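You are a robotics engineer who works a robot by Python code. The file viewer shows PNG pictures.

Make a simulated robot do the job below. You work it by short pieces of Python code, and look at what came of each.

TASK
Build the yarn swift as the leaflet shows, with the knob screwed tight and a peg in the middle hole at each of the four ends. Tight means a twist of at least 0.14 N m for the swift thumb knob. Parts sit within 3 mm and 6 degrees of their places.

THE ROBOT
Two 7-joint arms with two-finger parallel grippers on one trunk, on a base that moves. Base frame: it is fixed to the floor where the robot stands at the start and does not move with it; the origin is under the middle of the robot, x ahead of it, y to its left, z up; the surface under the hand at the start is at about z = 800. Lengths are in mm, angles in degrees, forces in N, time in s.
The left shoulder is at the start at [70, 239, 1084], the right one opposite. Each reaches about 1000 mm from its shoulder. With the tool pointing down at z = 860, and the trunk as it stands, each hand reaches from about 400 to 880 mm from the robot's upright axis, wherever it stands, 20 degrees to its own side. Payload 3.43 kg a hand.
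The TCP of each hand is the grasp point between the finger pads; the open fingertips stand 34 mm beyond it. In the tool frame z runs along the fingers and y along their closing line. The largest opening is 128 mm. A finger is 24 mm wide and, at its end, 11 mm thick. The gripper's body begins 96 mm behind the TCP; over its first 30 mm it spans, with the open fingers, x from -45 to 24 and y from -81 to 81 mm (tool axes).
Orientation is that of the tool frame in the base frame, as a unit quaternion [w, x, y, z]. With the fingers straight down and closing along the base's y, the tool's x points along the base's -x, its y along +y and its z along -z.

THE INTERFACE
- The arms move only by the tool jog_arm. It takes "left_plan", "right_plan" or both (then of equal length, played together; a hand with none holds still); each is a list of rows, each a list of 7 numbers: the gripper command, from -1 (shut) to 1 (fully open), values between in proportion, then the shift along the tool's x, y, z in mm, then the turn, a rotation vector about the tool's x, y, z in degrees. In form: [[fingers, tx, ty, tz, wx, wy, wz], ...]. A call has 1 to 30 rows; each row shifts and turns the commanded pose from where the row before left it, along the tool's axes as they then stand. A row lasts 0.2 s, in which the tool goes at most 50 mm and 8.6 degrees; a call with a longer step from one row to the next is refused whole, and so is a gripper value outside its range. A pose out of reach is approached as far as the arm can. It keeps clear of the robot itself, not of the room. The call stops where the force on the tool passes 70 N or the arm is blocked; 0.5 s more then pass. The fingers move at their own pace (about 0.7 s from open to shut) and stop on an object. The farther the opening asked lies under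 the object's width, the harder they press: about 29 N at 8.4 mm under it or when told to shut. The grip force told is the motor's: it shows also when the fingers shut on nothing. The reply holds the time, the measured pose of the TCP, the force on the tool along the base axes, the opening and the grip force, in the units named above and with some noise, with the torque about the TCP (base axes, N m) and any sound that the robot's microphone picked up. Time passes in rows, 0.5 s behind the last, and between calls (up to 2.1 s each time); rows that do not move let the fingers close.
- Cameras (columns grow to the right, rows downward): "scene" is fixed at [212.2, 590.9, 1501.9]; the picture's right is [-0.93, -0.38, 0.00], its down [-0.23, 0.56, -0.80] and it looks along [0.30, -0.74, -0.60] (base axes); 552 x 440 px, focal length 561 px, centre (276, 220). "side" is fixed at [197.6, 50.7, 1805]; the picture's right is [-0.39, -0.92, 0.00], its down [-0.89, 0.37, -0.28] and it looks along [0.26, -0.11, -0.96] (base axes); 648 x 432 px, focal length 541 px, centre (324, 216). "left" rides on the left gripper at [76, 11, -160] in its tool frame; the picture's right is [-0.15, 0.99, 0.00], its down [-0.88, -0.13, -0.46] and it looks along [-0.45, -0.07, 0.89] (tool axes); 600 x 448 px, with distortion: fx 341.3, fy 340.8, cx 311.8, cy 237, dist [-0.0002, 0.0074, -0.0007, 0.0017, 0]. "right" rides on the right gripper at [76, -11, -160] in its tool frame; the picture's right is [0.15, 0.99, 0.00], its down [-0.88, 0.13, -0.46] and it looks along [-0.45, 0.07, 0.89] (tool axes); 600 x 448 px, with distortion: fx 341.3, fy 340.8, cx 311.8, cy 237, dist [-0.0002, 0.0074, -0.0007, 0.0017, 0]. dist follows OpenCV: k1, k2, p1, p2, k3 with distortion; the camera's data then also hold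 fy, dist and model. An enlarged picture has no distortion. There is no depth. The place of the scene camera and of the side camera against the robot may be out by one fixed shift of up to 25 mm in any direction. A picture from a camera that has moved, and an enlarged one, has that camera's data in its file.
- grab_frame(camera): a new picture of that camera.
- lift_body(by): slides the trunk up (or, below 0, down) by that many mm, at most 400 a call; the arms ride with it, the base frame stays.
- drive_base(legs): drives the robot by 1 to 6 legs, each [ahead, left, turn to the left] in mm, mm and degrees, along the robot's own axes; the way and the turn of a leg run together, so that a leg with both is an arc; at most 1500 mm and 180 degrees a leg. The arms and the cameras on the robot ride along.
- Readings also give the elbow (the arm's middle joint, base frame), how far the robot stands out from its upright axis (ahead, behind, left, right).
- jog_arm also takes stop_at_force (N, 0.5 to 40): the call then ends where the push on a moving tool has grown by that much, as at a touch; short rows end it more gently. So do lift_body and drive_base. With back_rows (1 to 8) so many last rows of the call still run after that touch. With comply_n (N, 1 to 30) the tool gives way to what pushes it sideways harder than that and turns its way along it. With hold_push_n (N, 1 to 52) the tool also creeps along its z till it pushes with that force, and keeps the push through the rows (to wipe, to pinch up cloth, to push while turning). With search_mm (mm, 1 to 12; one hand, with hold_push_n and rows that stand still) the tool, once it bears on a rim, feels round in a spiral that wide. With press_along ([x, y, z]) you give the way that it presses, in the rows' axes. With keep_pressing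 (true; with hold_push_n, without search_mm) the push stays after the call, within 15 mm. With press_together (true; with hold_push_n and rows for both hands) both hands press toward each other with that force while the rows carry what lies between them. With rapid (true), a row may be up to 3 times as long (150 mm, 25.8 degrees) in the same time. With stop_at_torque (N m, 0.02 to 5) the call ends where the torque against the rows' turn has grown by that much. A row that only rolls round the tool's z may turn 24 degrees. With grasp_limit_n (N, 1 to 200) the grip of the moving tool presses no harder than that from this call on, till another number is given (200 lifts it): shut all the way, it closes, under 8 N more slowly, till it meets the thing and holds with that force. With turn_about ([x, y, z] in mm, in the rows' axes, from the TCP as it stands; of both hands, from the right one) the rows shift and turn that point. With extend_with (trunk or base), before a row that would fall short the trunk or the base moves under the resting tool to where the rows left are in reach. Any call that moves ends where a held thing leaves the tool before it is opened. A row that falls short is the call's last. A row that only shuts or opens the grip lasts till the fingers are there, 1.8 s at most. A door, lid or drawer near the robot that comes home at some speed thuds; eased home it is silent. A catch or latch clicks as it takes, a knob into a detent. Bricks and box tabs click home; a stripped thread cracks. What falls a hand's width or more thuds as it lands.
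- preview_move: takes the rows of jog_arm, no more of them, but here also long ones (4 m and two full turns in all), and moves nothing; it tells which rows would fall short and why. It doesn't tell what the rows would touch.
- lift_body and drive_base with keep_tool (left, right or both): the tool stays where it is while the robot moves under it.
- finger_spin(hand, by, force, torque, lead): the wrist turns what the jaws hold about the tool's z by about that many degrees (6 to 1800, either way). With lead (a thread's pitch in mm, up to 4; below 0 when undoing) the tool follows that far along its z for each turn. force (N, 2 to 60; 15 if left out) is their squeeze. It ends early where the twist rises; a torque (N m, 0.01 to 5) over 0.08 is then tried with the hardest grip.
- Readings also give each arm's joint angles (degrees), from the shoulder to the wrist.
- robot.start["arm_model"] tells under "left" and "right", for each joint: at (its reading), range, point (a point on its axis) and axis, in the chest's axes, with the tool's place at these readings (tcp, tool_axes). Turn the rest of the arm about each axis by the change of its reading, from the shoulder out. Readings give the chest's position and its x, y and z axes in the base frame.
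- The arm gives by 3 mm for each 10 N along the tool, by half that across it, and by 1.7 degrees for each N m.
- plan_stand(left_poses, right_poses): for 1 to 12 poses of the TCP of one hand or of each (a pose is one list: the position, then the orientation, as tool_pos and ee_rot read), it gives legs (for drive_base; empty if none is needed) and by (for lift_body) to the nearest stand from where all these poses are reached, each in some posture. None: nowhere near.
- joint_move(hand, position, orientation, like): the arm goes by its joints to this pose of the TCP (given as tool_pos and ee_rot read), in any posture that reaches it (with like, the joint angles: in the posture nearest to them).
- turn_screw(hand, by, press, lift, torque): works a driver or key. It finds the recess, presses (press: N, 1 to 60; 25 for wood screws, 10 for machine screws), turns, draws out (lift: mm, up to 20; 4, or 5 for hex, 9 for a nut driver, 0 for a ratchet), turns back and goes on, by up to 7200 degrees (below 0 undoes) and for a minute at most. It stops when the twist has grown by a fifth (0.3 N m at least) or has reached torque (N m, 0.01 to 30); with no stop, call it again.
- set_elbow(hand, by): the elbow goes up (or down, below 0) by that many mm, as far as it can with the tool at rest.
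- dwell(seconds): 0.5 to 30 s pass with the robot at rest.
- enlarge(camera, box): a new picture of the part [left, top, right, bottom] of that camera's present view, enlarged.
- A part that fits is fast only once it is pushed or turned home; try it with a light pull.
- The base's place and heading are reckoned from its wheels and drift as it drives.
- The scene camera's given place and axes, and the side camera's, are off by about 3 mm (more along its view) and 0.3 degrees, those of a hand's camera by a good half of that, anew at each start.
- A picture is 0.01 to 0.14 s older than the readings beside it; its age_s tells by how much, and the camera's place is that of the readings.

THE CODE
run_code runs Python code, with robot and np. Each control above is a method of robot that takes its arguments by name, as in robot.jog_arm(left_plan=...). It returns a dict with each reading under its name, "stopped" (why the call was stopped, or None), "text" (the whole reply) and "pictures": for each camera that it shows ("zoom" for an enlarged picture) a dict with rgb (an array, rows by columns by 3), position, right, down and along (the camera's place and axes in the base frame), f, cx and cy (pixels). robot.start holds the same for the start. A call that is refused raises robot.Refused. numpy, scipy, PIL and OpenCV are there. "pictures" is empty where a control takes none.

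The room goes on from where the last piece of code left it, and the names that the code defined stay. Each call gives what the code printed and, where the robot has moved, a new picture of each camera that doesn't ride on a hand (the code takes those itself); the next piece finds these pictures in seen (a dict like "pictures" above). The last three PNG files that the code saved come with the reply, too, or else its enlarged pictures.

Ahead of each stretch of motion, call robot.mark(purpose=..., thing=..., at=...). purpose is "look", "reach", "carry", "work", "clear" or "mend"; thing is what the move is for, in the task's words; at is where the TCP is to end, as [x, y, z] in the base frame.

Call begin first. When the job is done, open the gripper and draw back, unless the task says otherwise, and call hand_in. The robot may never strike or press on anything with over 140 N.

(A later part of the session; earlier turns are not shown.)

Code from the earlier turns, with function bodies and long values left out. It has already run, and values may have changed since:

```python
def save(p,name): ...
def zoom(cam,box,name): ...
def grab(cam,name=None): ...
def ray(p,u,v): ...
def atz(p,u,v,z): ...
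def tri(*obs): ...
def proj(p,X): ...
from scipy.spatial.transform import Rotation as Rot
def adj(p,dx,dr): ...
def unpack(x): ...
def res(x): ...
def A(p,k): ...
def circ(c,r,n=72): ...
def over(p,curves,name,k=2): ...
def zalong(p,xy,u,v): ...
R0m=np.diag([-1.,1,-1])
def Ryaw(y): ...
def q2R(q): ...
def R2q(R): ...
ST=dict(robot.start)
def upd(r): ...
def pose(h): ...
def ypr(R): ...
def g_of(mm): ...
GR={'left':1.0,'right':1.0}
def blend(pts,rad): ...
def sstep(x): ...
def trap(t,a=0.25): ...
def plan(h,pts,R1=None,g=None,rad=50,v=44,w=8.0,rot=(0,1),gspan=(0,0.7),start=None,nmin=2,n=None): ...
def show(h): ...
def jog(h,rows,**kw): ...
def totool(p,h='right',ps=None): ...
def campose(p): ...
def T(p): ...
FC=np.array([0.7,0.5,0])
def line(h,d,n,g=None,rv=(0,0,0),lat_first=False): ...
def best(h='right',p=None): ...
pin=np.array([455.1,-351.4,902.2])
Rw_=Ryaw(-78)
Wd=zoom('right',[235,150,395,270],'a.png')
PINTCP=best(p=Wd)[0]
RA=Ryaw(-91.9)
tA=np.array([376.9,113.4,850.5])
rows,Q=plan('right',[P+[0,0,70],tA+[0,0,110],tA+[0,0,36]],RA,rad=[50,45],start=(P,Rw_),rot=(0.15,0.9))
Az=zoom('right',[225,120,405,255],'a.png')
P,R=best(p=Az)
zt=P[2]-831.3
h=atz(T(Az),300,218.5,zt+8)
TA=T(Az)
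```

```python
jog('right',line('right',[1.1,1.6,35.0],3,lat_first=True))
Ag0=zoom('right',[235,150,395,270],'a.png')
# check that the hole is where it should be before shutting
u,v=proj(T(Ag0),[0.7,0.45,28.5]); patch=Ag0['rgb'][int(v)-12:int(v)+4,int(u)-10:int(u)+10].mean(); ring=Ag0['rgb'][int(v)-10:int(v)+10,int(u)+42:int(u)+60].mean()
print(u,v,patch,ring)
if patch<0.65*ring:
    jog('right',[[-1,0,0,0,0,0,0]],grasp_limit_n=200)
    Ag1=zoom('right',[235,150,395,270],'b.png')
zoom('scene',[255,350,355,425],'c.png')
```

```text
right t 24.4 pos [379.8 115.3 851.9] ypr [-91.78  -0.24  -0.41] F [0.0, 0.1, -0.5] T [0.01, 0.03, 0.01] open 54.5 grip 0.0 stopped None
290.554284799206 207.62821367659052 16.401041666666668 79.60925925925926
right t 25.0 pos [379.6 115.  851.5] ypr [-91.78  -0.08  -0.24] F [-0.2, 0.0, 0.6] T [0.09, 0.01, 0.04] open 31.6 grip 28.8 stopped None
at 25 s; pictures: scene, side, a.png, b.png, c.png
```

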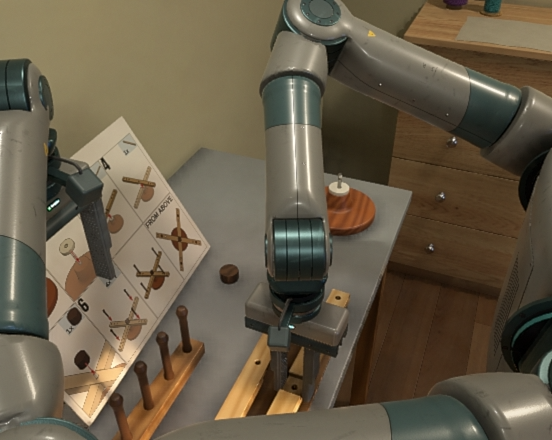

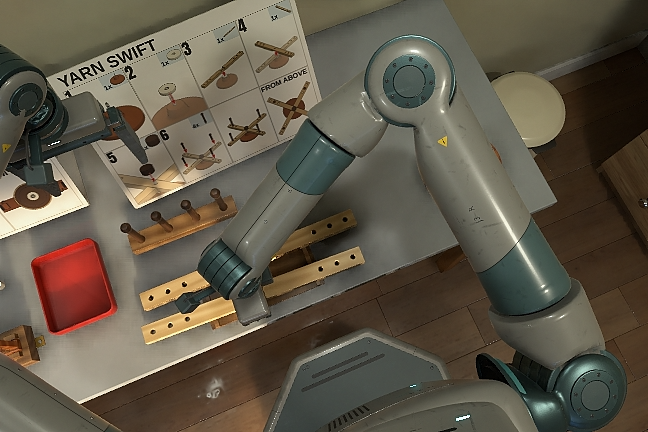

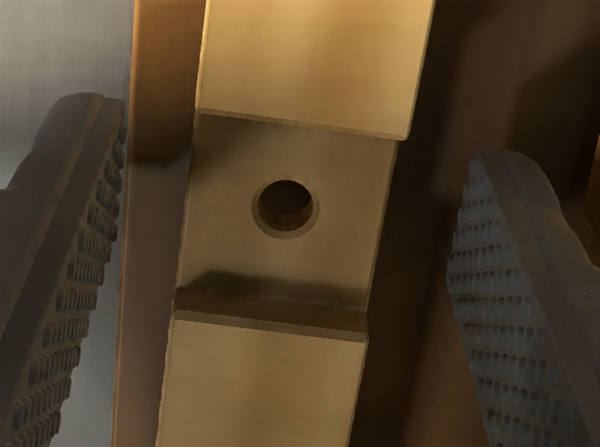

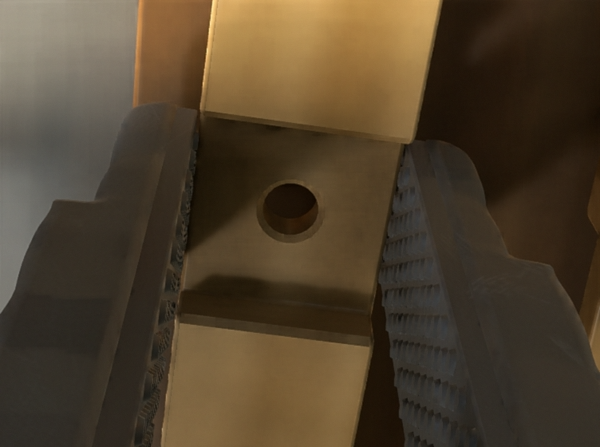

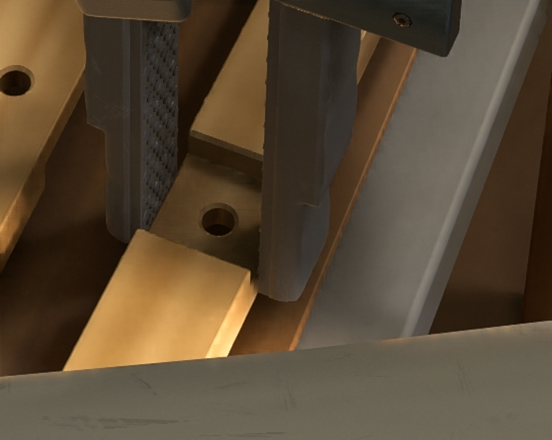

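```python
P,R=best(p=Ag1); print(P)
hA=atz(T(Ag1),290.5,212,27.3); print(hA)
PINW=PINTCP+Rw_@np.array([0.9,0,0]); 
tg=PINW-RA@np.r_[(hA-FC)[:2],0]; tg[2]=943.5; print(tg)
robot.mark(purpose='carry',thing='lower slat (notch up)',at=[tg[0],tg[1],906])
rows,Q=plan('right',[P+[0,0,105],tg+[0,0,30],tg],rad=[70,28],start=(P,RA),v=40)
print(Q)
jog('right',rows)
Ah=zoom('right',[270,172,350,238],'a.png')
Cx=zoom('scene',[305,150,375,206],'b.png')
Sx=zoom('side',[420,125,510,185],'c.png')
print(campose(Ah)[0])
```

```text
[379.06 114.44 849.93]
[ 0.44  0.48 27.3 ]
[ 455.92 -349.76  943.5 ]
[[ 379.06  114.44  849.93]
 [ 379.06  114.44  854.09]
 [ 379.06  114.44  866.58]
 [ 379.08  114.34  887.39]
 [ 380.19  107.64  915.46]
 [ 384.41   82.11  941.41]
 [ 390.48   45.5   954.6 ]
 [ 396.89    6.79  959.19]
 [ 403.34  -32.2   960.79]
 [ 409.79  -71.18  962.35]
 [ 416.25 -110.17  963.91]
 [ 422.7  -149.15  965.47]
 [ 429.16 -188.14  967.03]
 [ 435.61 -227.12  968.59]
 [ 442.07 -266.11  970.15]
 [ 448.14 -302.78  971.62]
 [ 452.89 -331.48  971.77]
 [ 455.49 -347.2   959.81]
 [ 455.91 -349.7   947.66]
 [ 455.92 -349.76  943.5 ]]
right t 30.1 pos [ 453.6 -349.7  945.6] ypr [-91.94   0.    -0.16] F [-0.1, -0.2, -1.4] T [0.0, 0.02, -0.04] open 31.6 grip 28.7 stopped None
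[ 454.65 -350.4   944.09]
at 30 s; pictures: scene, side, a.png, b.png, c.png
```

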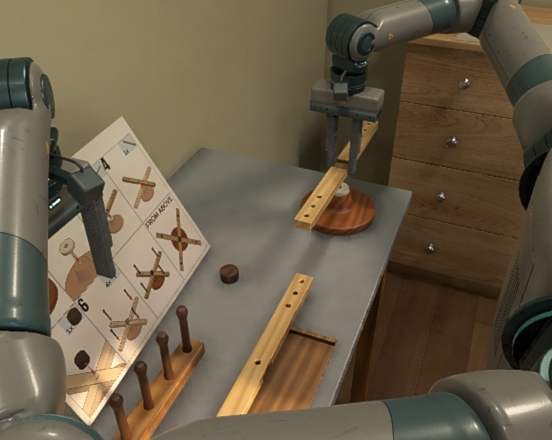

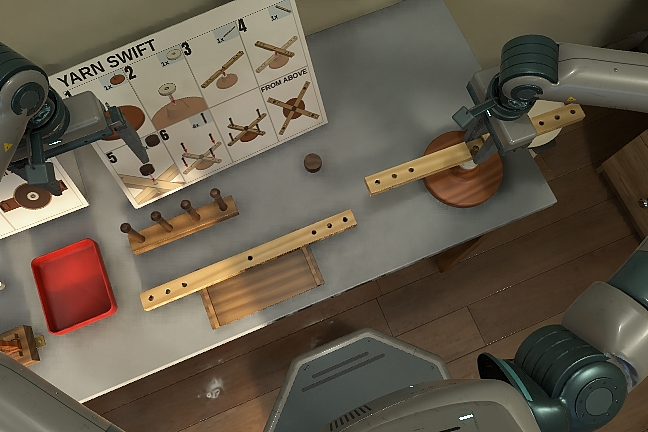

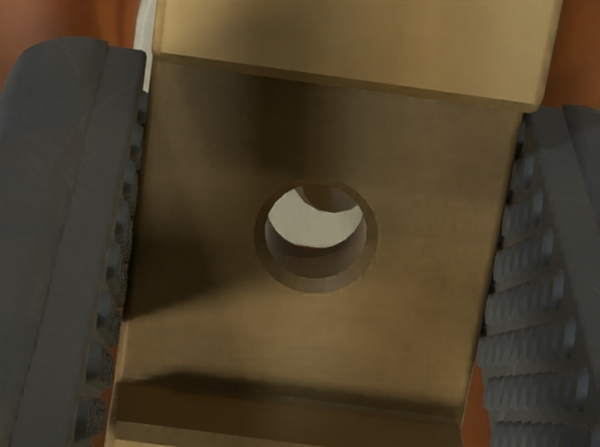

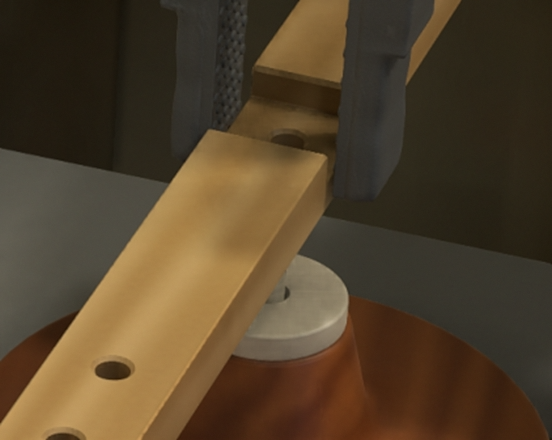

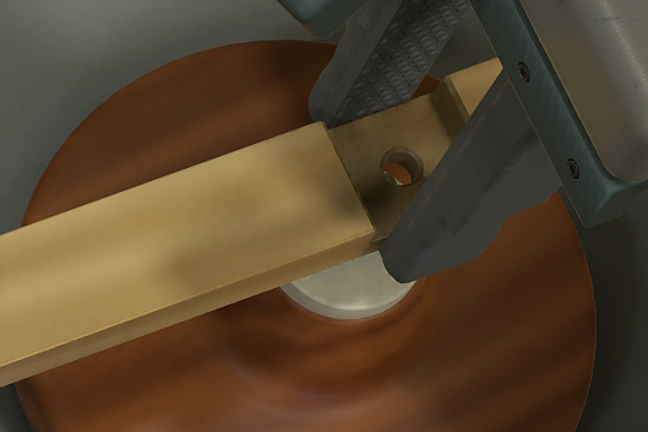

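```python
wf,e=tri((A(Sx,'S'),402.5,166.5),(A(Cx,'C'),288.5,139.5)); print('fixed',wf,e,pin-wf)
ht=atz(T(Ah),315.5,234.5,27.3); pt=atz(T(Ah),331,181,27.3+wf[2]-pin[2]); print(ht,pt,pt-ht)
Se=zoom('side',[355,85,595,215],'a.png'); Ce=zoom('scene',[275,110,415,240],'b.png')
```

```text
fixed [ 453.37 -352.75  915.95] [0.24, 0.24] [  1.73   1.35 -13.75]
[ 0.61  0.4  27.3 ] [ 0.56  1.87 41.05] [-0.05  1.48 13.75]
at 30 s; pictures: a.png, b.png
```

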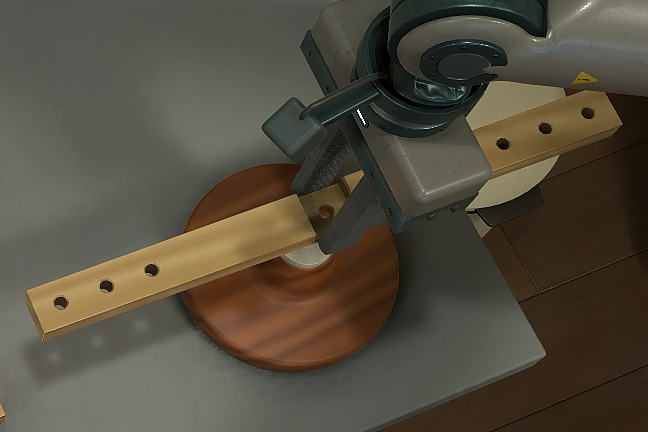

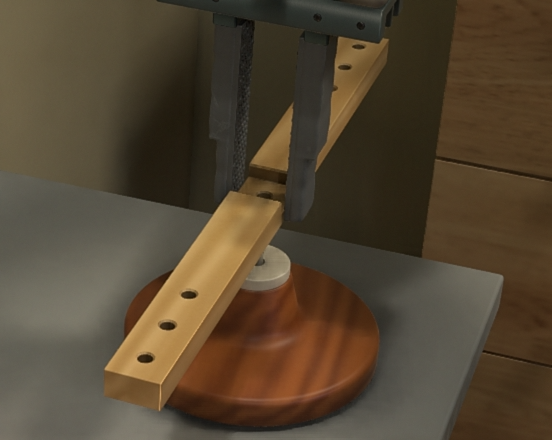

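```python
print(tri((A(Se,'S'),61,302.5),(A(Ce,'C'),146,358)),tri((A(Se,'S'),588,113),(A(Ce,'C'),358.5,46.5)))
rows=[[-1,0.3,1.1,1.5,0,0,0],[-1,0.1,0.5,2,0,0,0]]+[[-1,0,0,3,0,0,0]]*2+[[-1,0,0,4,0,0,0]]*6+[[-1,0,0,1.6,0,0,0]]*5
r=jog('right',rows,stop_at_force=7)
zoom('scene',[275,110,415,240],'b.png'); Ad=zoom('right',[235,150,395,270],'a.png');print(campose(Ad)[0])
```

```text
(array([ 459.66, -160.23,  925.61]), [0.19, 0.19]) (array([ 446.86, -544.96,  924.07]), [0.19, 0.19])
right t 32.4 pos [ 456.4 -349.8  924.4] ypr [-91.94   0.09  -0.24] F [-0.9, -1.5, -1.6] T [-0.04, 0.0, -0.01] open 31.6 grip 28.9 stopped stopped in row 9 (right hand): the force on the tool changed by as much as was asked; the commanded pose now lies on the row's line, as far along as the tool got
[ 456.88 -351.05  923.26]
at 32 s; pictures: scene, side, b.png, a.png
```

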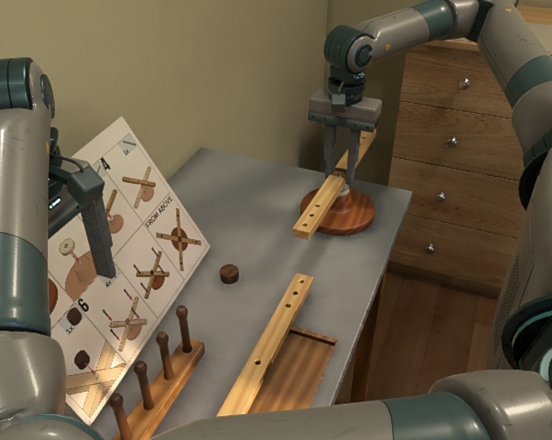

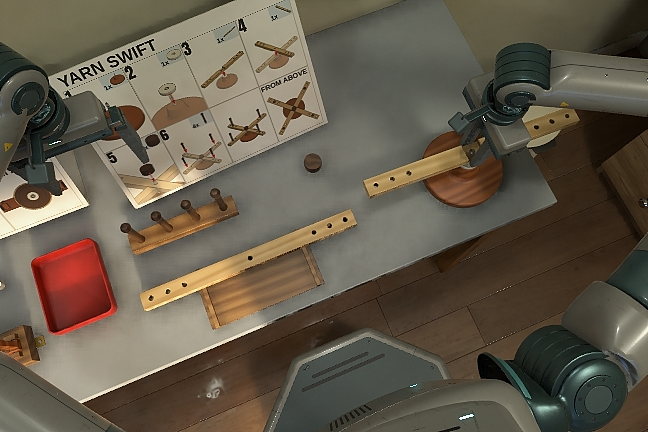

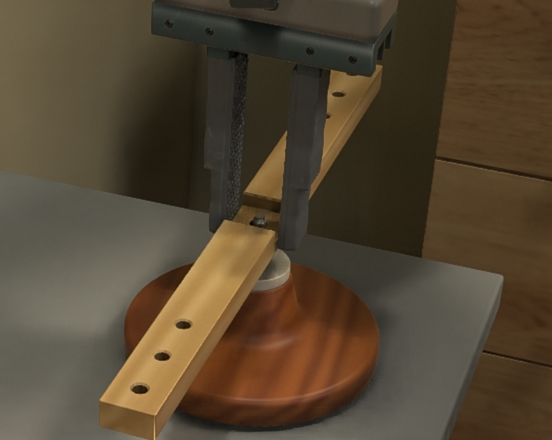

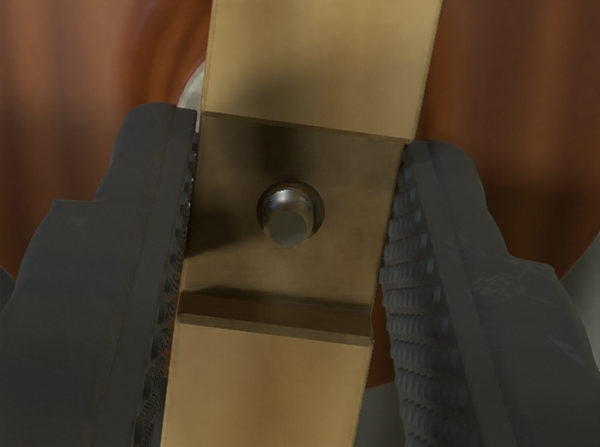

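```python
rows=[[-1,-0.25,-0.45,0.8,0,0,0],[-1,0,0,2,0,0,0]]+[[-1,0,0,4,0,0,0]]*3+[[-1,0,0,1.6,0,0,0]]*5
r=jog('right',rows,stop_at_force=7)
zoom('scene',[305,150,375,206],'b.png'); Ad=zoom('right',[235,150,395,270],'a.png');print(campose(Ad)[0])
```

```text
right t 35.0 pos [ 455.4 -350.8  906.6] ypr [-91.94  -0.08  -0.24] F [0.5, -0.8, 1.8] T [-0.07, -0.05, 0.01] open 31.6 grip 29.0 stopped stopped in row 10 (right hand): the force on the tool changed by as much as was asked; the commanded pose now lies on the row's line, as far along as the tool got
[ 455.27 -350.03  905.88]
at 35 s; pictures: scene, side, b.png, a.png
```

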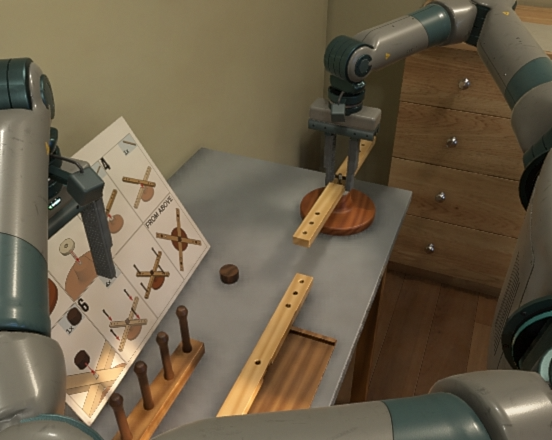

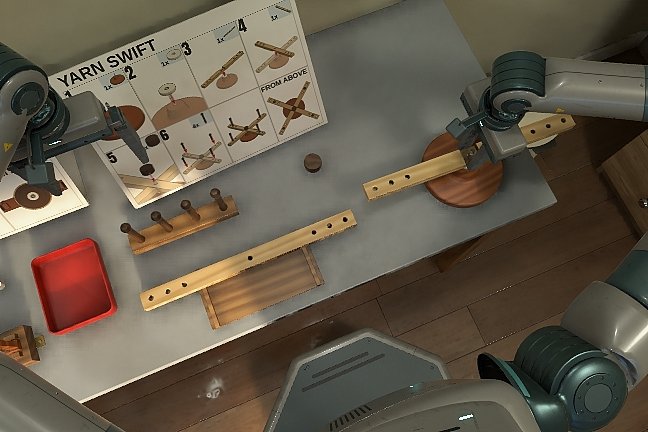

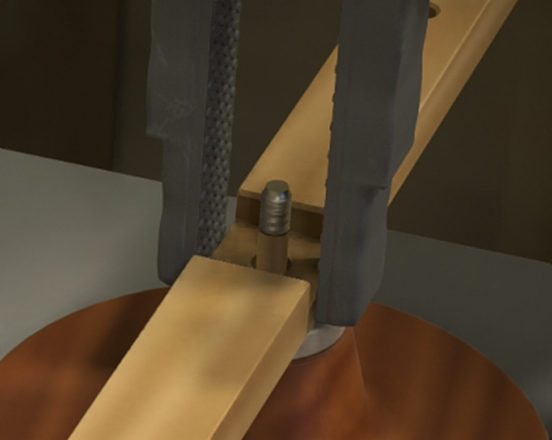

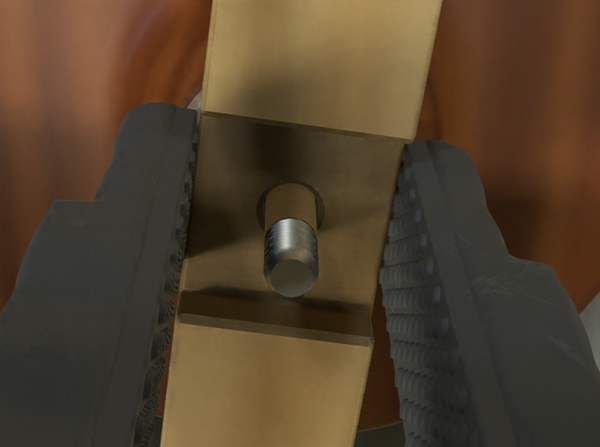

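```python
P,R=best(p=Ad); PINTCP_A=P.copy(); print(P)
RB_=Ryaw(-90)
tB=np.array([443.4,65.3,847.0])
robot.mark(purpose='clear',thing='lower slat (notch up)',at=(P+[0,0,50]).tolist())
jog('right',[[g_of(54),0,0,0,0,0,0]])
rows,Q=plan('right',[P+[0,0,70],tB+[0,0,110],tB+[0,0,38]],RB_,rad=[45,45],start=(P,RA),rot=(0.15,0.9))
robot.mark(purpose='reach',thing='upper slat (notch down)',at=tB.tolist())
jog('right',rows)
Bz=zoom('right',[225,90,425,240],'a.png'); print(campose(Bz)[0],ypr(campose(Bz)[1]),ST['right_joint angles'])
Ce=zoom('scene',[275,120,415,255],'b.png')
```

```text
[ 455.33 -350.42  906.24]
right t 35.6 pos [ 455.3 -349.1  908.4] ypr [-91.94   0.    -0.16] F [0.3, 0.1, -0.4] T [0.03, -0.02, 0.03] open 53.7 grip 0.1 stopped None
right t 40.1 pos [443.9  66.8 884.7] ypr [-90.16   0.    -0.16] F [-0.2, 0.0, 0.2] T [0.0, -0.04, 0.03] open 53.7 grip 0.1 stopped None
[444.8   66.59 883.46] [-90.09  -0.08  -0.03] [111.7, 5.8, -106.5, 113.4, -74.9, 69.2, 11.9]
at 40 s; pictures: scene, side, a.png, b.png
```

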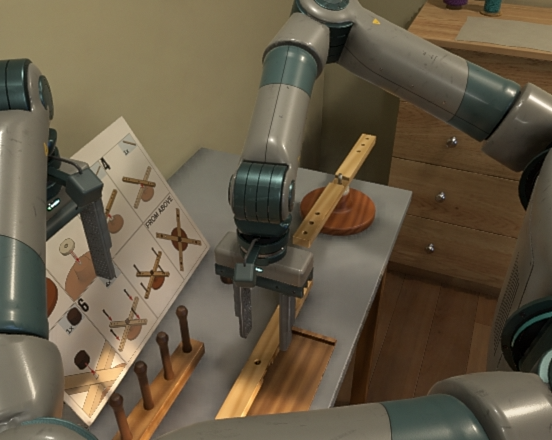

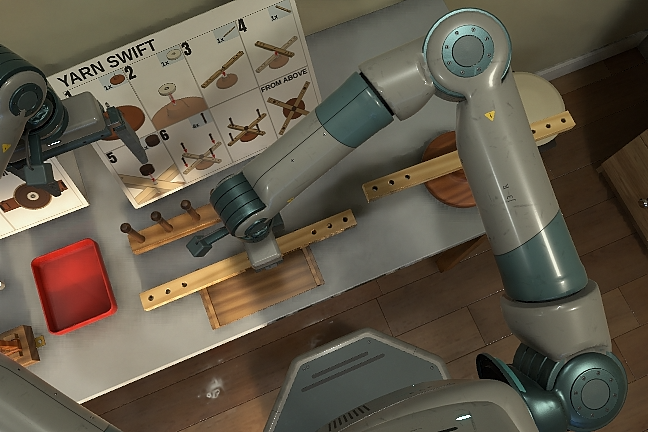

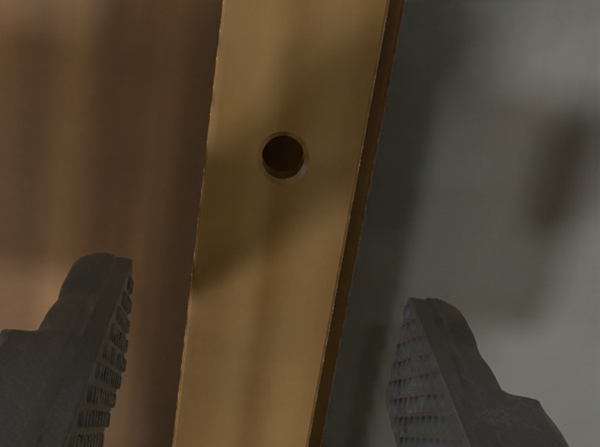

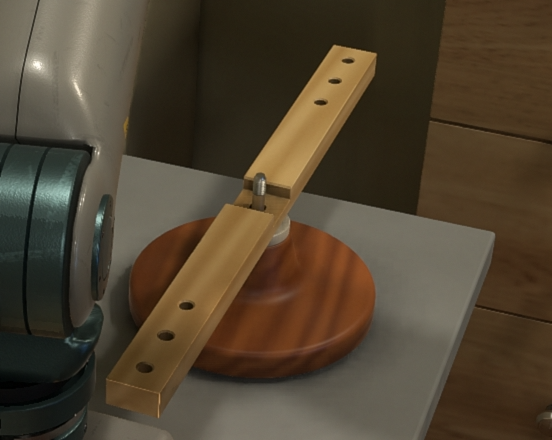

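```python
Se=zoom('side',[355,90,595,220],'c.png')
P,R=best(p=Bz); print(P)
zt=P[2]-831.5; TB=T(Bz)
h=atz(TB,284,157.5,zt); print(h)
print([atz(TB,u,v,zt) for u,v in[(223,0),(172,445),(390,0),(308,445)]])
d=[h[0]-33.7,h[1]-0.45,P[2]-847.2]; print(d)
jog('right',line('right',d,3,lat_first=True))
Bg0=zoom('right',[235,110,395,230],'a.png')
u,v=proj(T(Bg0),[33.7,0.45,16]); patch=Bg0['rgb'][int(v)-10:int(v)+6,int(u)-10:int(u)+10].mean(); ring=Bg0['rgb'][int(v)-10:int(v)+10,int(u)+45:int(u)+62].mean()
print(u,v,patch,ring)
if patch<0.65*ring:
    jog('right',[[-1,0,0,0,0,0,0]])
    Bg1=zoom('right',[235,110,395,230],'b.png')
```

```text
[444.35  66.69 884.08]
[32.72  0.13 52.58]
[array([ 60.54, -16.17,  52.58]), array([-37.26, -15.61,  52.58]), array([65.24, 15.68, 52.58]), array([-32.57,  16.19,  52.58])]
[np.float64(-0.9764131634871731), np.float64(-0.31905430367541215), np.float64(36.88054563044841)]
right t 41.2 pos [443.6  65.7 847.6] ypr [-90.16   0.    -0.16] F [-0.3, -0.2, -0.2] T [-0.02, 0.0, 0.0] open 53.7 grip 0.1 stopped None
325.50847816038925 171.62865617563574 17.376041666666666 70.79019607843138
right t 42.2 pos [443.8  65.4 847.3] ypr [-90.16   0.16  -0.16] F [0.2, 0.4, -0.6] T [0.05, -0.03, 0.02] open 31.3 grip 28.9 stopped None
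at 42 s; pictures: scene, side, c.png, a.png, b.png
```

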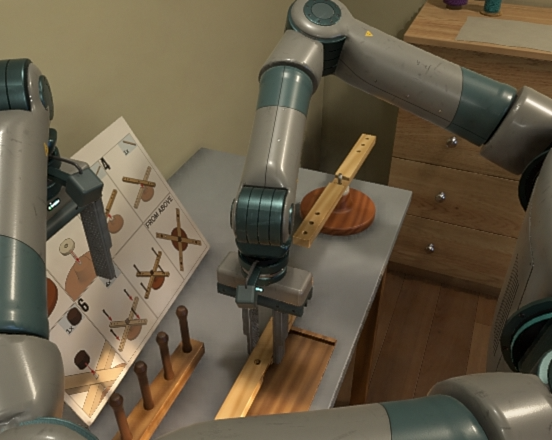

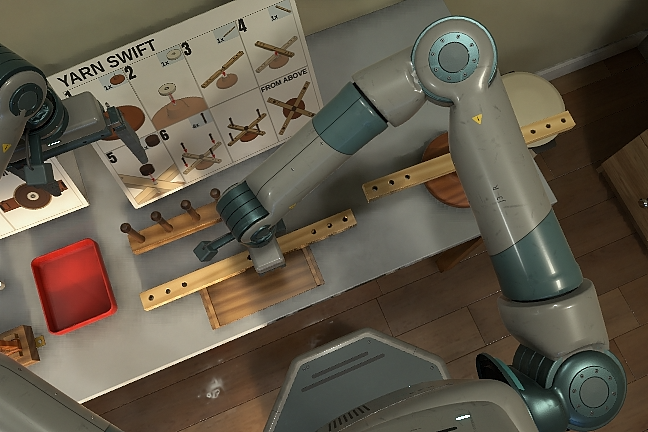

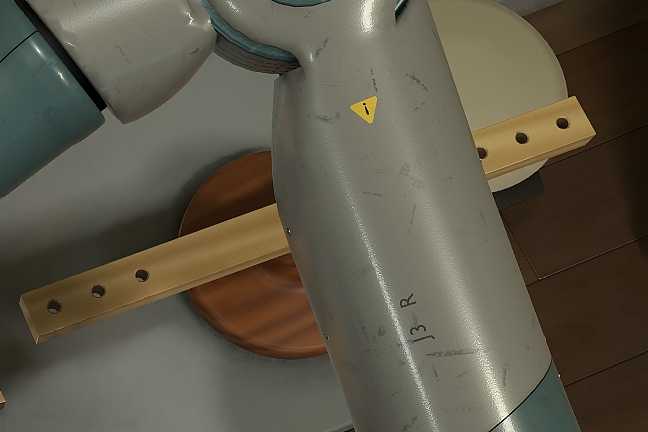

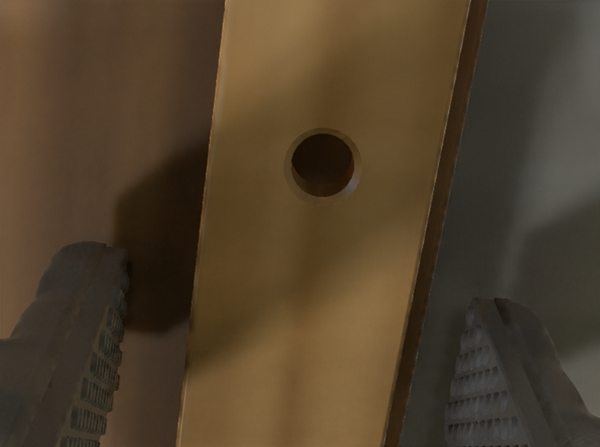

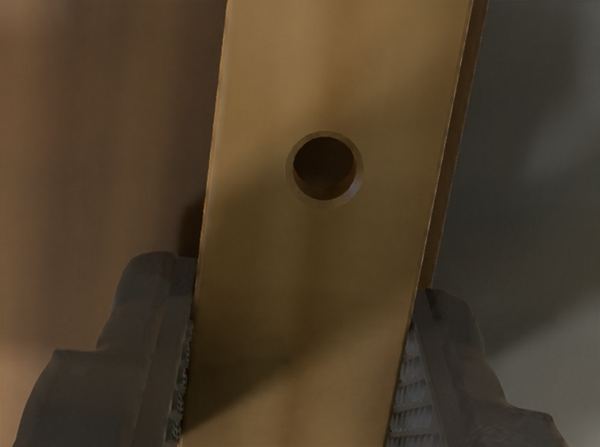

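```python
e1=tri((A(Se,'S'),54,306.5),(A(Ce,'C'),145,367)); e2=tri((A(Se,'S'),563,122.5),(A(Ce,'C'),348,60.5)); print(e1,e2)
dA=e1[0]-e2[0]; angA=np.degrees(np.arctan2(dA[1],dA[0])); print(angA,(e1[0]+e2[0])/2)
P,R=best(p=Bg1); print(P,ypr(R))
hB=atz(T(Bg1),324.5,169.5,15.7); print(hB)
RB2=Ryaw(angA-90)
PINW=np.array([455.6,-350.3,0])
tg=PINW-RB2@np.r_[(hB-FC)[:2],0]; tg[2]=932; print(tg)
rows,Q=plan('right',[P+[0,0,118],tg+[0,0,40],tg],RB2,rad=[75,25],start=(P,Ryaw(-90.05)),v=40,w=7.5,rot=(0.17,0.92))
print(len(rows),robot.preview_move(right_plan=rows)['text'])
print(Q[-6:])
```

```text
(array([ 461.51, -159.69,  887.77]), [0.01, 0.01]) (array([ 448.71, -545.33,  885.81]), [0.36, 0.36])
88.09933941019247 [ 455.11 -352.51  886.79]
[443.89  66.09 847.24] [-90.17   0.15  -0.04]
[34.04  0.25 15.7 ]
[ 488.93 -351.15  932.  ]
20 every row is in reach
[[ 482.65 -292.95  971.06]
 [ 486.09 -324.78  971.57]
 [ 488.48 -346.96  963.22]
 [ 488.93 -351.15  946.23]
 [ 488.93 -351.15  935.56]
 [ 488.93 -351.15  932.  ]]
at 42 s; pictures: scene, side
```

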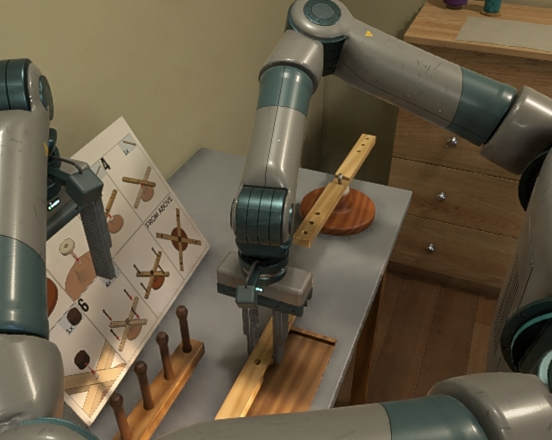

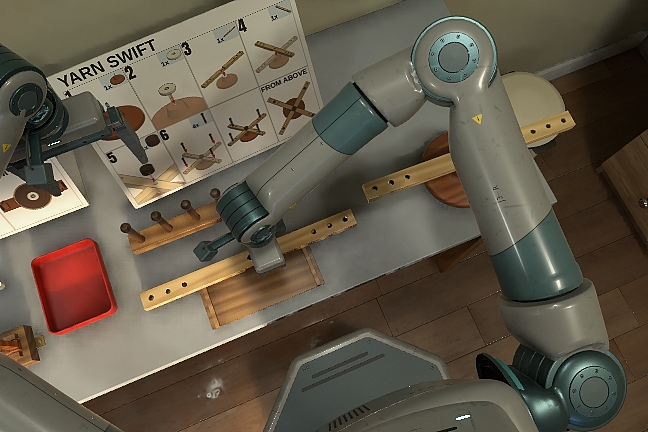

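```python
robot.mark(purpose='carry',thing='upper slat (notch down)',at=[tg[0],tg[1],902.5])
jog('right',rows)
Bh=zoom('right',[283,122,363,188],'a.png')
Cx=zoom('scene',[300,145,380,210],'b.png')
Bf=zoom('right',[0,60,600,300],'c.png')
print(campose(Bh)[0],ypr(campose(Bh)[1]))
```

```text
right t 47.4 pos [ 489.7 -352.5  934. ] ypr [-2.06 -0.34 -0.12] F [-0.7, 0.4, -0.4] T [-0.02, -0.04, -0.04] open 31.3 grip 28.5 stopped None
[ 489.69 -353.56  932.49] [-1.94 -0.24 -0.21]
at 47 s; pictures: scene, side, a.png, b.png, c.png
```

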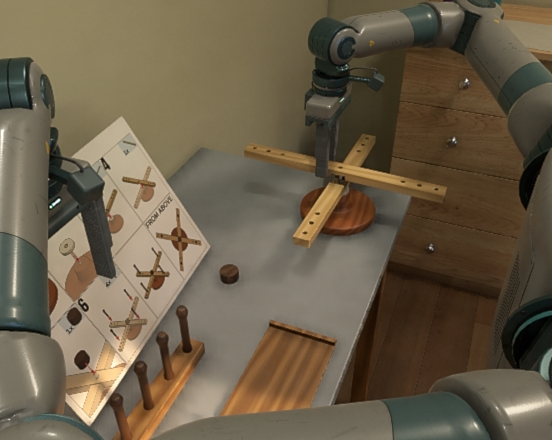

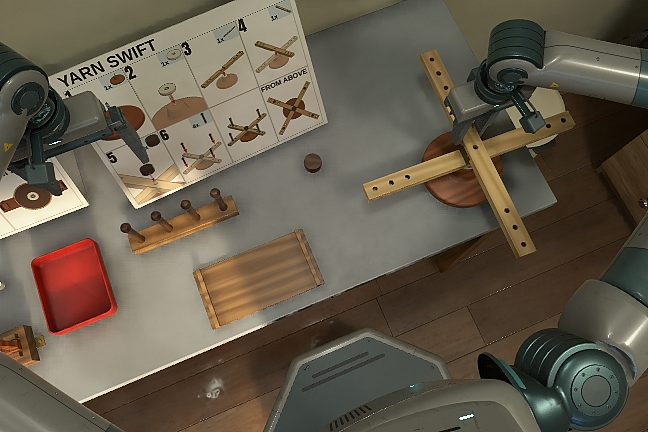

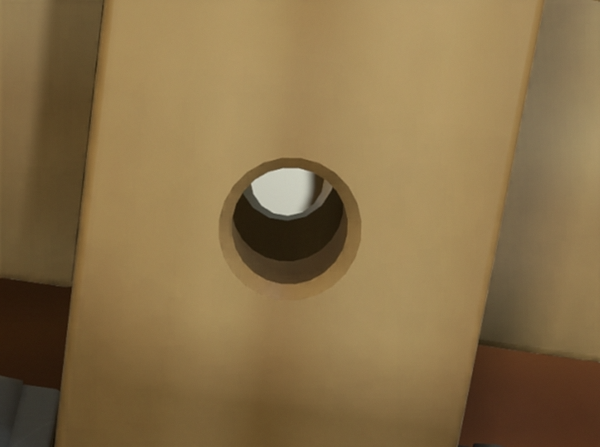

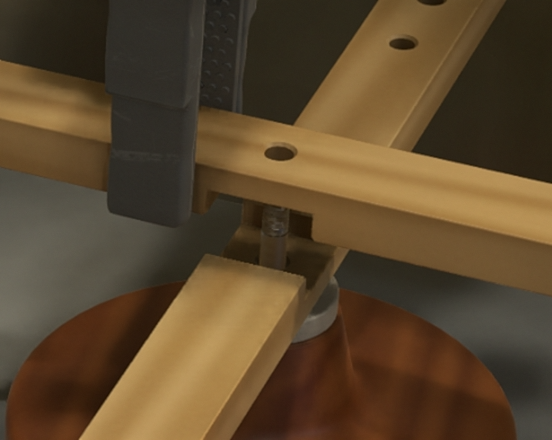

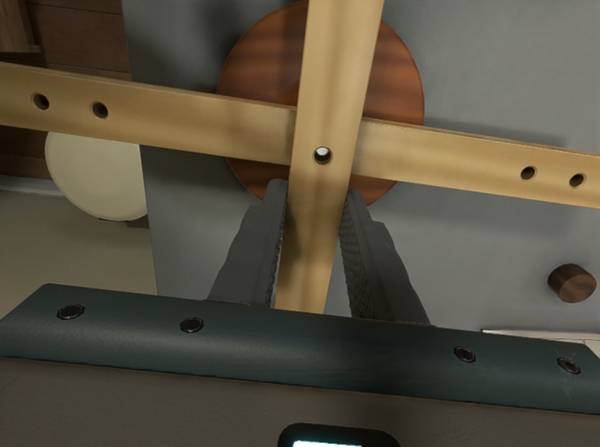

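```python
Sx=zoom('side',[430,120,520,180],'a.png')
Se=zoom('side',[350,40,600,265],'b.png')
Ce=zoom('scene',[235,110,455,260],'c.png')
TBh=T(Bh); zt=15.7
ht=atz(TBh,290,229,zt); pt=atz(TBh,287,181,933-902.7); print(ht,pt,pt-ht)
a=[atz(T(Bf),u,v,933-886.8) for u,v in[(40.5,102),(99.5,110),(528.5,173.5),(577,180.5)]];print(a,np.mean(a,0))
print([atz(T(Bf),u,v,zt) for u,v in[(308,0),(276,309),(384,0),(325,313)]])
```

```text
[33.88  0.26 15.7 ] [34.23  0.33 30.3 ] [ 0.35  0.07 14.6 ]
[array([  33.89, -159.45,   46.2 ]), array([  34.36, -127.23,   46.2 ]), array([ 34.91, 129.55,  46.2 ]), array([ 35.08, 161.36,  46.2 ])] [34.56  1.06 46.2 ]
[array([ 98.86, -16.44,  15.7 ]), array([-67.69, -13.81,  15.7 ]), array([103.57,  15.5 ,  15.7 ]), array([-66.3,  18. ,  15.7])]
at 47 s; pictures: a.png, b.png, c.png
```

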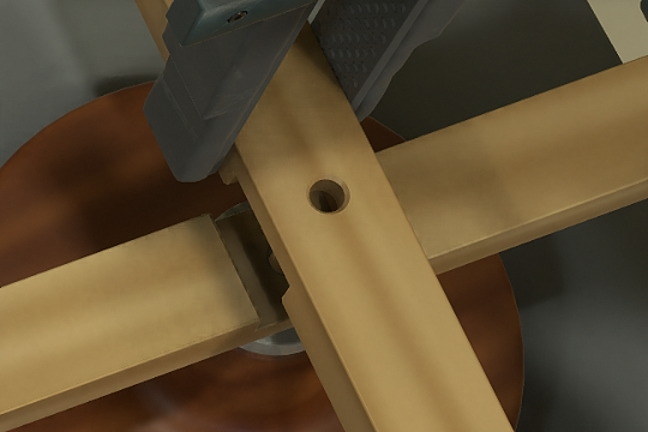

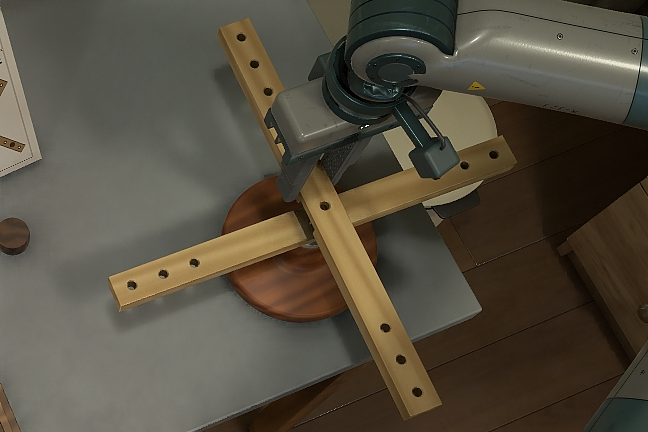

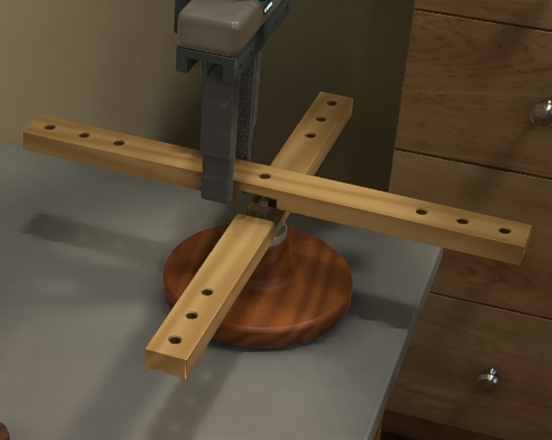

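```python
SE=A(Se,'S');CE=A(Ce,'C')
b1=tri((SE,241,37),(CE,50.5,127));b2=tri((SE,417.5,392),(CE,504.5,231));a1=tri((SE,132,285.5),(CE,175,340));a2=tri((SE,494,155),(CE,331.5,103))
print(b1,b2,a1,a2)
dB=b1[0]-b2[0];dA=a1[0]-a2[0]
print('B yaw',np.degrees(np.arctan2(dB[1],dB[0])),'tilt',np.degrees(dB[2]/384),'A yaw',np.degrees(np.arctan2(dA[1],dA[0])))
wf,e=tri((A(Sx,'S'),328,195),(A(Cx,'C'),281,151.5)); print(wf,e,pin-wf)
```

```text
(array([ 647.16, -358.43,  918.01]), [0.77, 0.77]) (array([ 263.65, -347.27,  914.01]), [0.05, 0.05]) (array([ 461.48, -159.63,  887.25]), [0.13, 0.13]) (array([ 448.15, -544.33,  886.8 ]), [0.01, 0.01])
B yaw -1.6663130387204725 tilt 0.5967069544743326 A yaw 88.0156117427454
[ 455.3  -352.96  916.29] [0.27, 0.27] [ -0.2    1.56 -14.09]
at 47 s; pictures: none, as the robot has not moved
```

```python
rows=[[-1,0.25,0.4,1.5,0,0.35,0.3],[-1,0.1,0.15,2,0,0.2,0.2]]+[[-1,0,0,3,0,0,0]]*7+[[-1,0,0,1.6,0,0,0]]*5
# keep the way down vertical after the small tilt
for r_ in rows[2:]: r_[1]=-r_[3]*np.radians(0.3)
r=jog('right',rows,stop_at_force=8,turn_about=[33.2,0,20])
Bd=zoom('right',[235,110,395,230],'a.png')
Cx=zoom('scene',[300,145,380,210],'b.png');print(campose(Bd)[0])
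```

```text
right t 50.5 pos [ 488.6 -352.6  903.8] ypr [-2.29  0.57  0.01] F [1.6, -1.1, 3.8] T [-0.01, 0.02, 0.01] open 31.3 grip 28.9 stopped None
[ 488.18 -353.59  902.21]
at 50 s; pictures: scene, side, a.png, b.png
```

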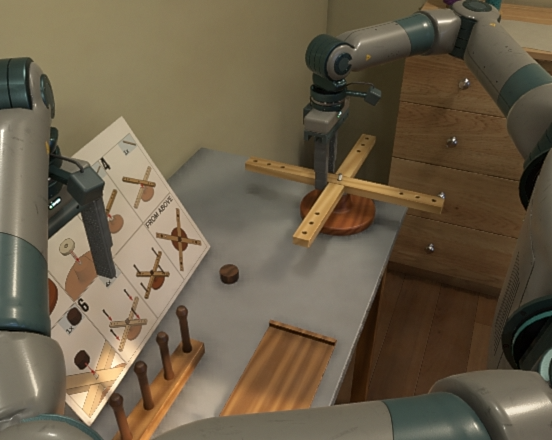

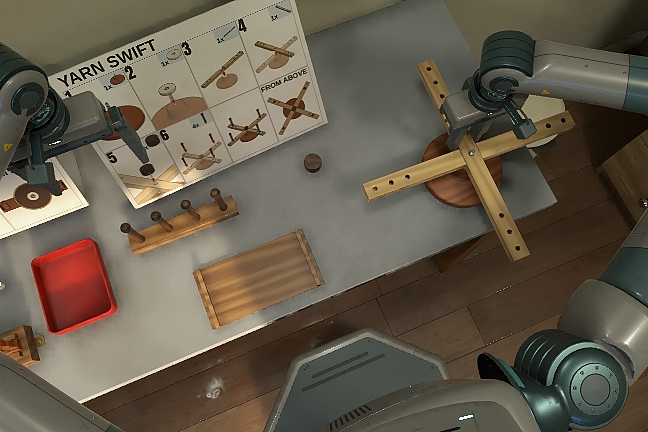

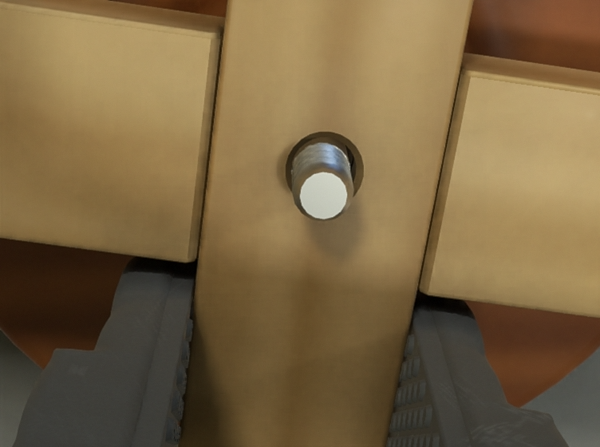

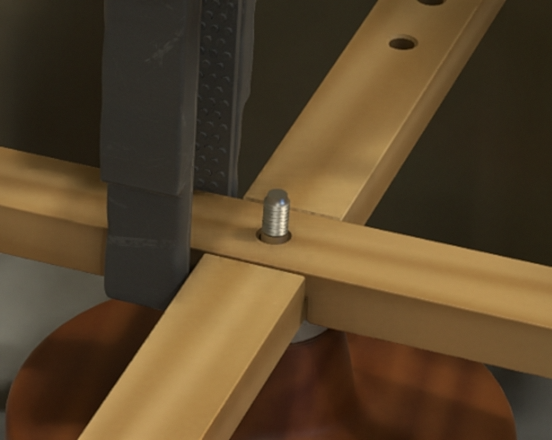

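```python
Th=zoom('scene',[330,168,350,186],'c.png')
P,R=best(p=Bd); print(P,ypr(R)); PINTCP_B=P+R@np.r_[(hB-FC)[:2],20]; print(PINTCP_B)
RK=Ryaw(-2.3)
tK=np.array([580.0,-83.6,839.0])
robot.mark(purpose='clear',thing='upper slat (notch down)',at=(P+[0,0,55]).tolist())
jog('right',[[g_of(54),0,0,0,0,0,0]])
Rs0=Rot.from_euler('zyx',[-2.35,0.35,-0.05],degrees=True).as_matrix()@R0m
rows,Q=plan('right',[P+[0,0,62],tK+[0,0,115],tK+[0,0,40]],RK,g=g_of(56),rad=[35,45],start=(P,Rs0),rot=(0.15,0.9),gspan=(2,3))
robot.mark(purpose='reach',thing='thumb knob',at=tK.tolist())
jog('right',rows)
Kz=zoom('right',[235,130,395,250],'a.png'); print(campose(Kz)[0],ypr(campose(Kz)[1]),ST['right_joint angles'])
Ce=zoom('scene',[235,120,455,270],'b.png')
```

```text
[ 488.39 -353.09  903.01] [-2.29  0.66 -0.  ]
[ 454.84 -352.02  883.39]
right t 51.9 pos [ 488.6 -352.2  903.5] ypr [-2.29  0.69  0.01] F [0.8, -0.7, 0.4] T [0.01, 0.0, -0.03] open 54.6 grip 0.2 stopped None
right t 55.5 pos [581.4 -83.  875.2] ypr [-2.41  0.   -0.  ] F [-0.3, -0.9, -0.4] T [-0.01, 0.0, 0.02] open 54.6 grip 0.1 stopped None
[579.8  -82.35 875.77] [-2.32  0.25 -0.02] [100.9, 26.1, -100.2, 103.3, -81.7, 82.6, -101.9]
at 56 s; pictures: scene, side, c.png, a.png, b.png
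```

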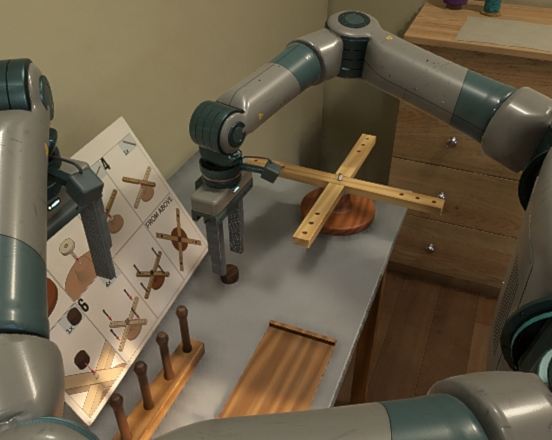

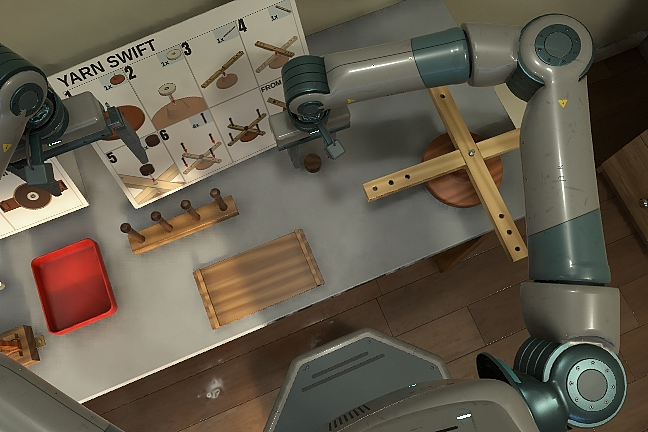

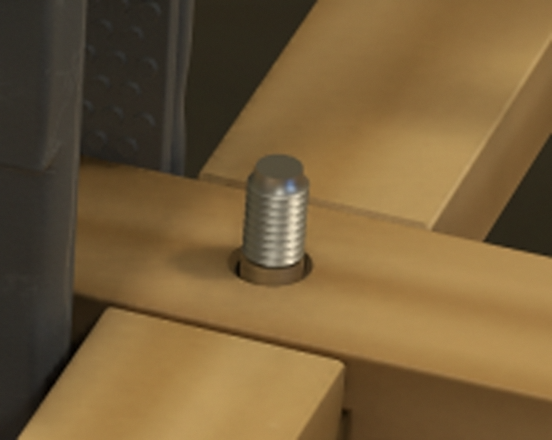

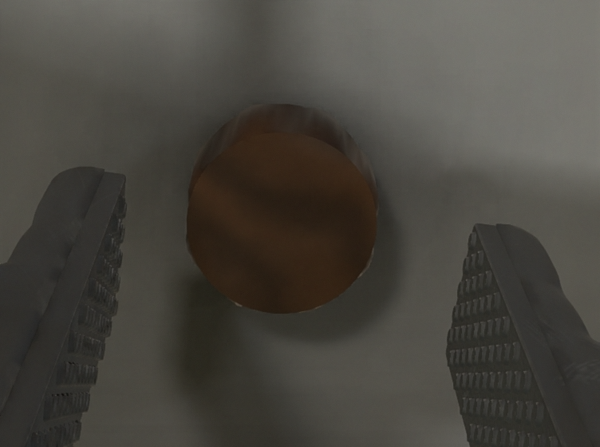

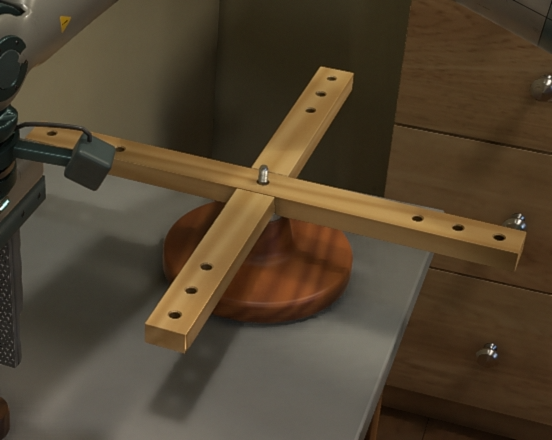

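```python
Kz2=zoom('right',[270,152,350,218],'x.png')
def bright(p,g=0.55):
    q=dict(p); a=p['rgb'].astype(float)/255; a=a/np.percentile(a,99.5); q['rgb']=(np.clip(a,0,1)**g*255).astype(np.uint8); return q
P,R=best(p=Kz); zt=P[2]-820.3
k=atz(T(Kz),281.5,221,zt); print(k)
over(bright(T(Kz2)),[circ(k,17.2),circ(k+[0,0,20],17.2)],'a.png')
```

```text
[ 1.32 -1.23 55.19]
at 56 s; pictures: x.png, a.png
```

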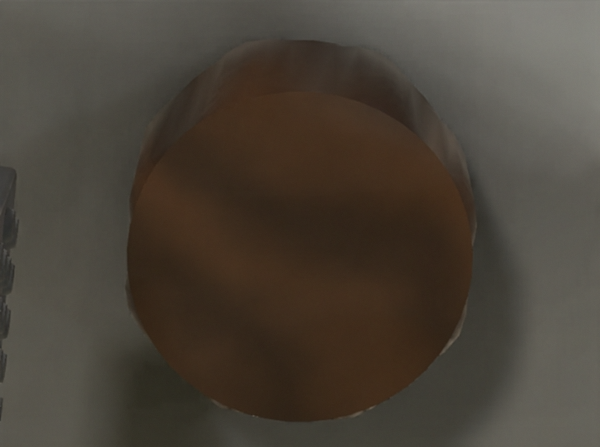

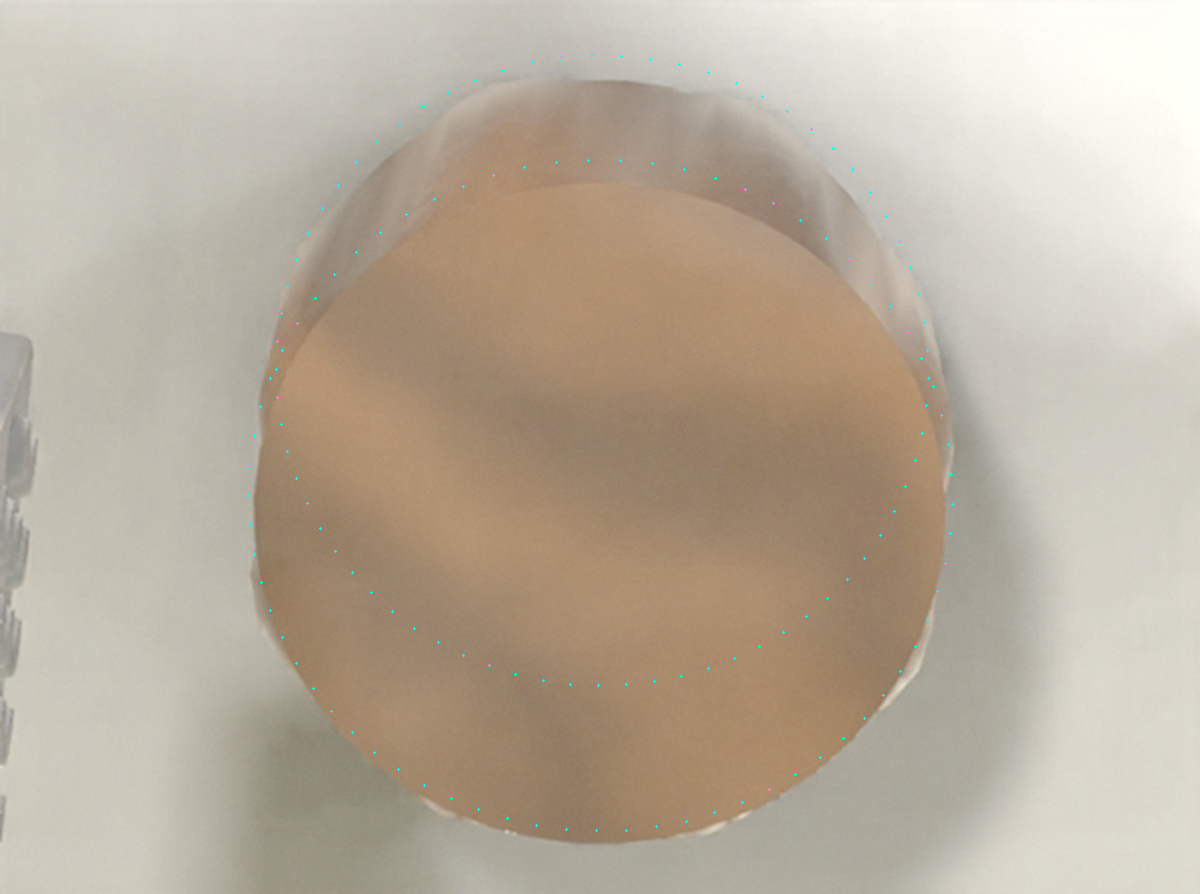

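```python
def fitc(p,uv,z):
    Q=np.array([atz(p,u,v,z)[:2] for u,v in uv])
    s=np.linalg.lstsq(np.c_[2*Q,np.ones(len(Q))],(Q**2).sum(1),rcond=None)[0]
    return np.r_[s[:2],z],float(np.sqrt(s[2]+s[0]**2+s[1]**2))
k,rk=fitc(T(Kz2),[(300,91),(127,255),(305,421),(472,250),(415,132),(160,158)],zt); print(k,rk)
jog('right',line('right',[k[0]-1.0,k[1]-0.45,36.5],3,lat_first=True))
Kg0=zoom('right',[260,178,360,258],'a.png'); print(campose(Kg0)[0])
```

```text
[ 0.47 -1.1  55.19] 16.963112888494
right t 56.6 pos [579.4 -84.1 839.4] ypr [-2.18  0.23  0.  ] F [0.9, 0.4, 1.2] T [0.03, 0.03, -0.04] open 54.6 grip 0.1 stopped None
[580.13 -85.37 838.9 ]
at 57 s; pictures: scene, side, a.png
```

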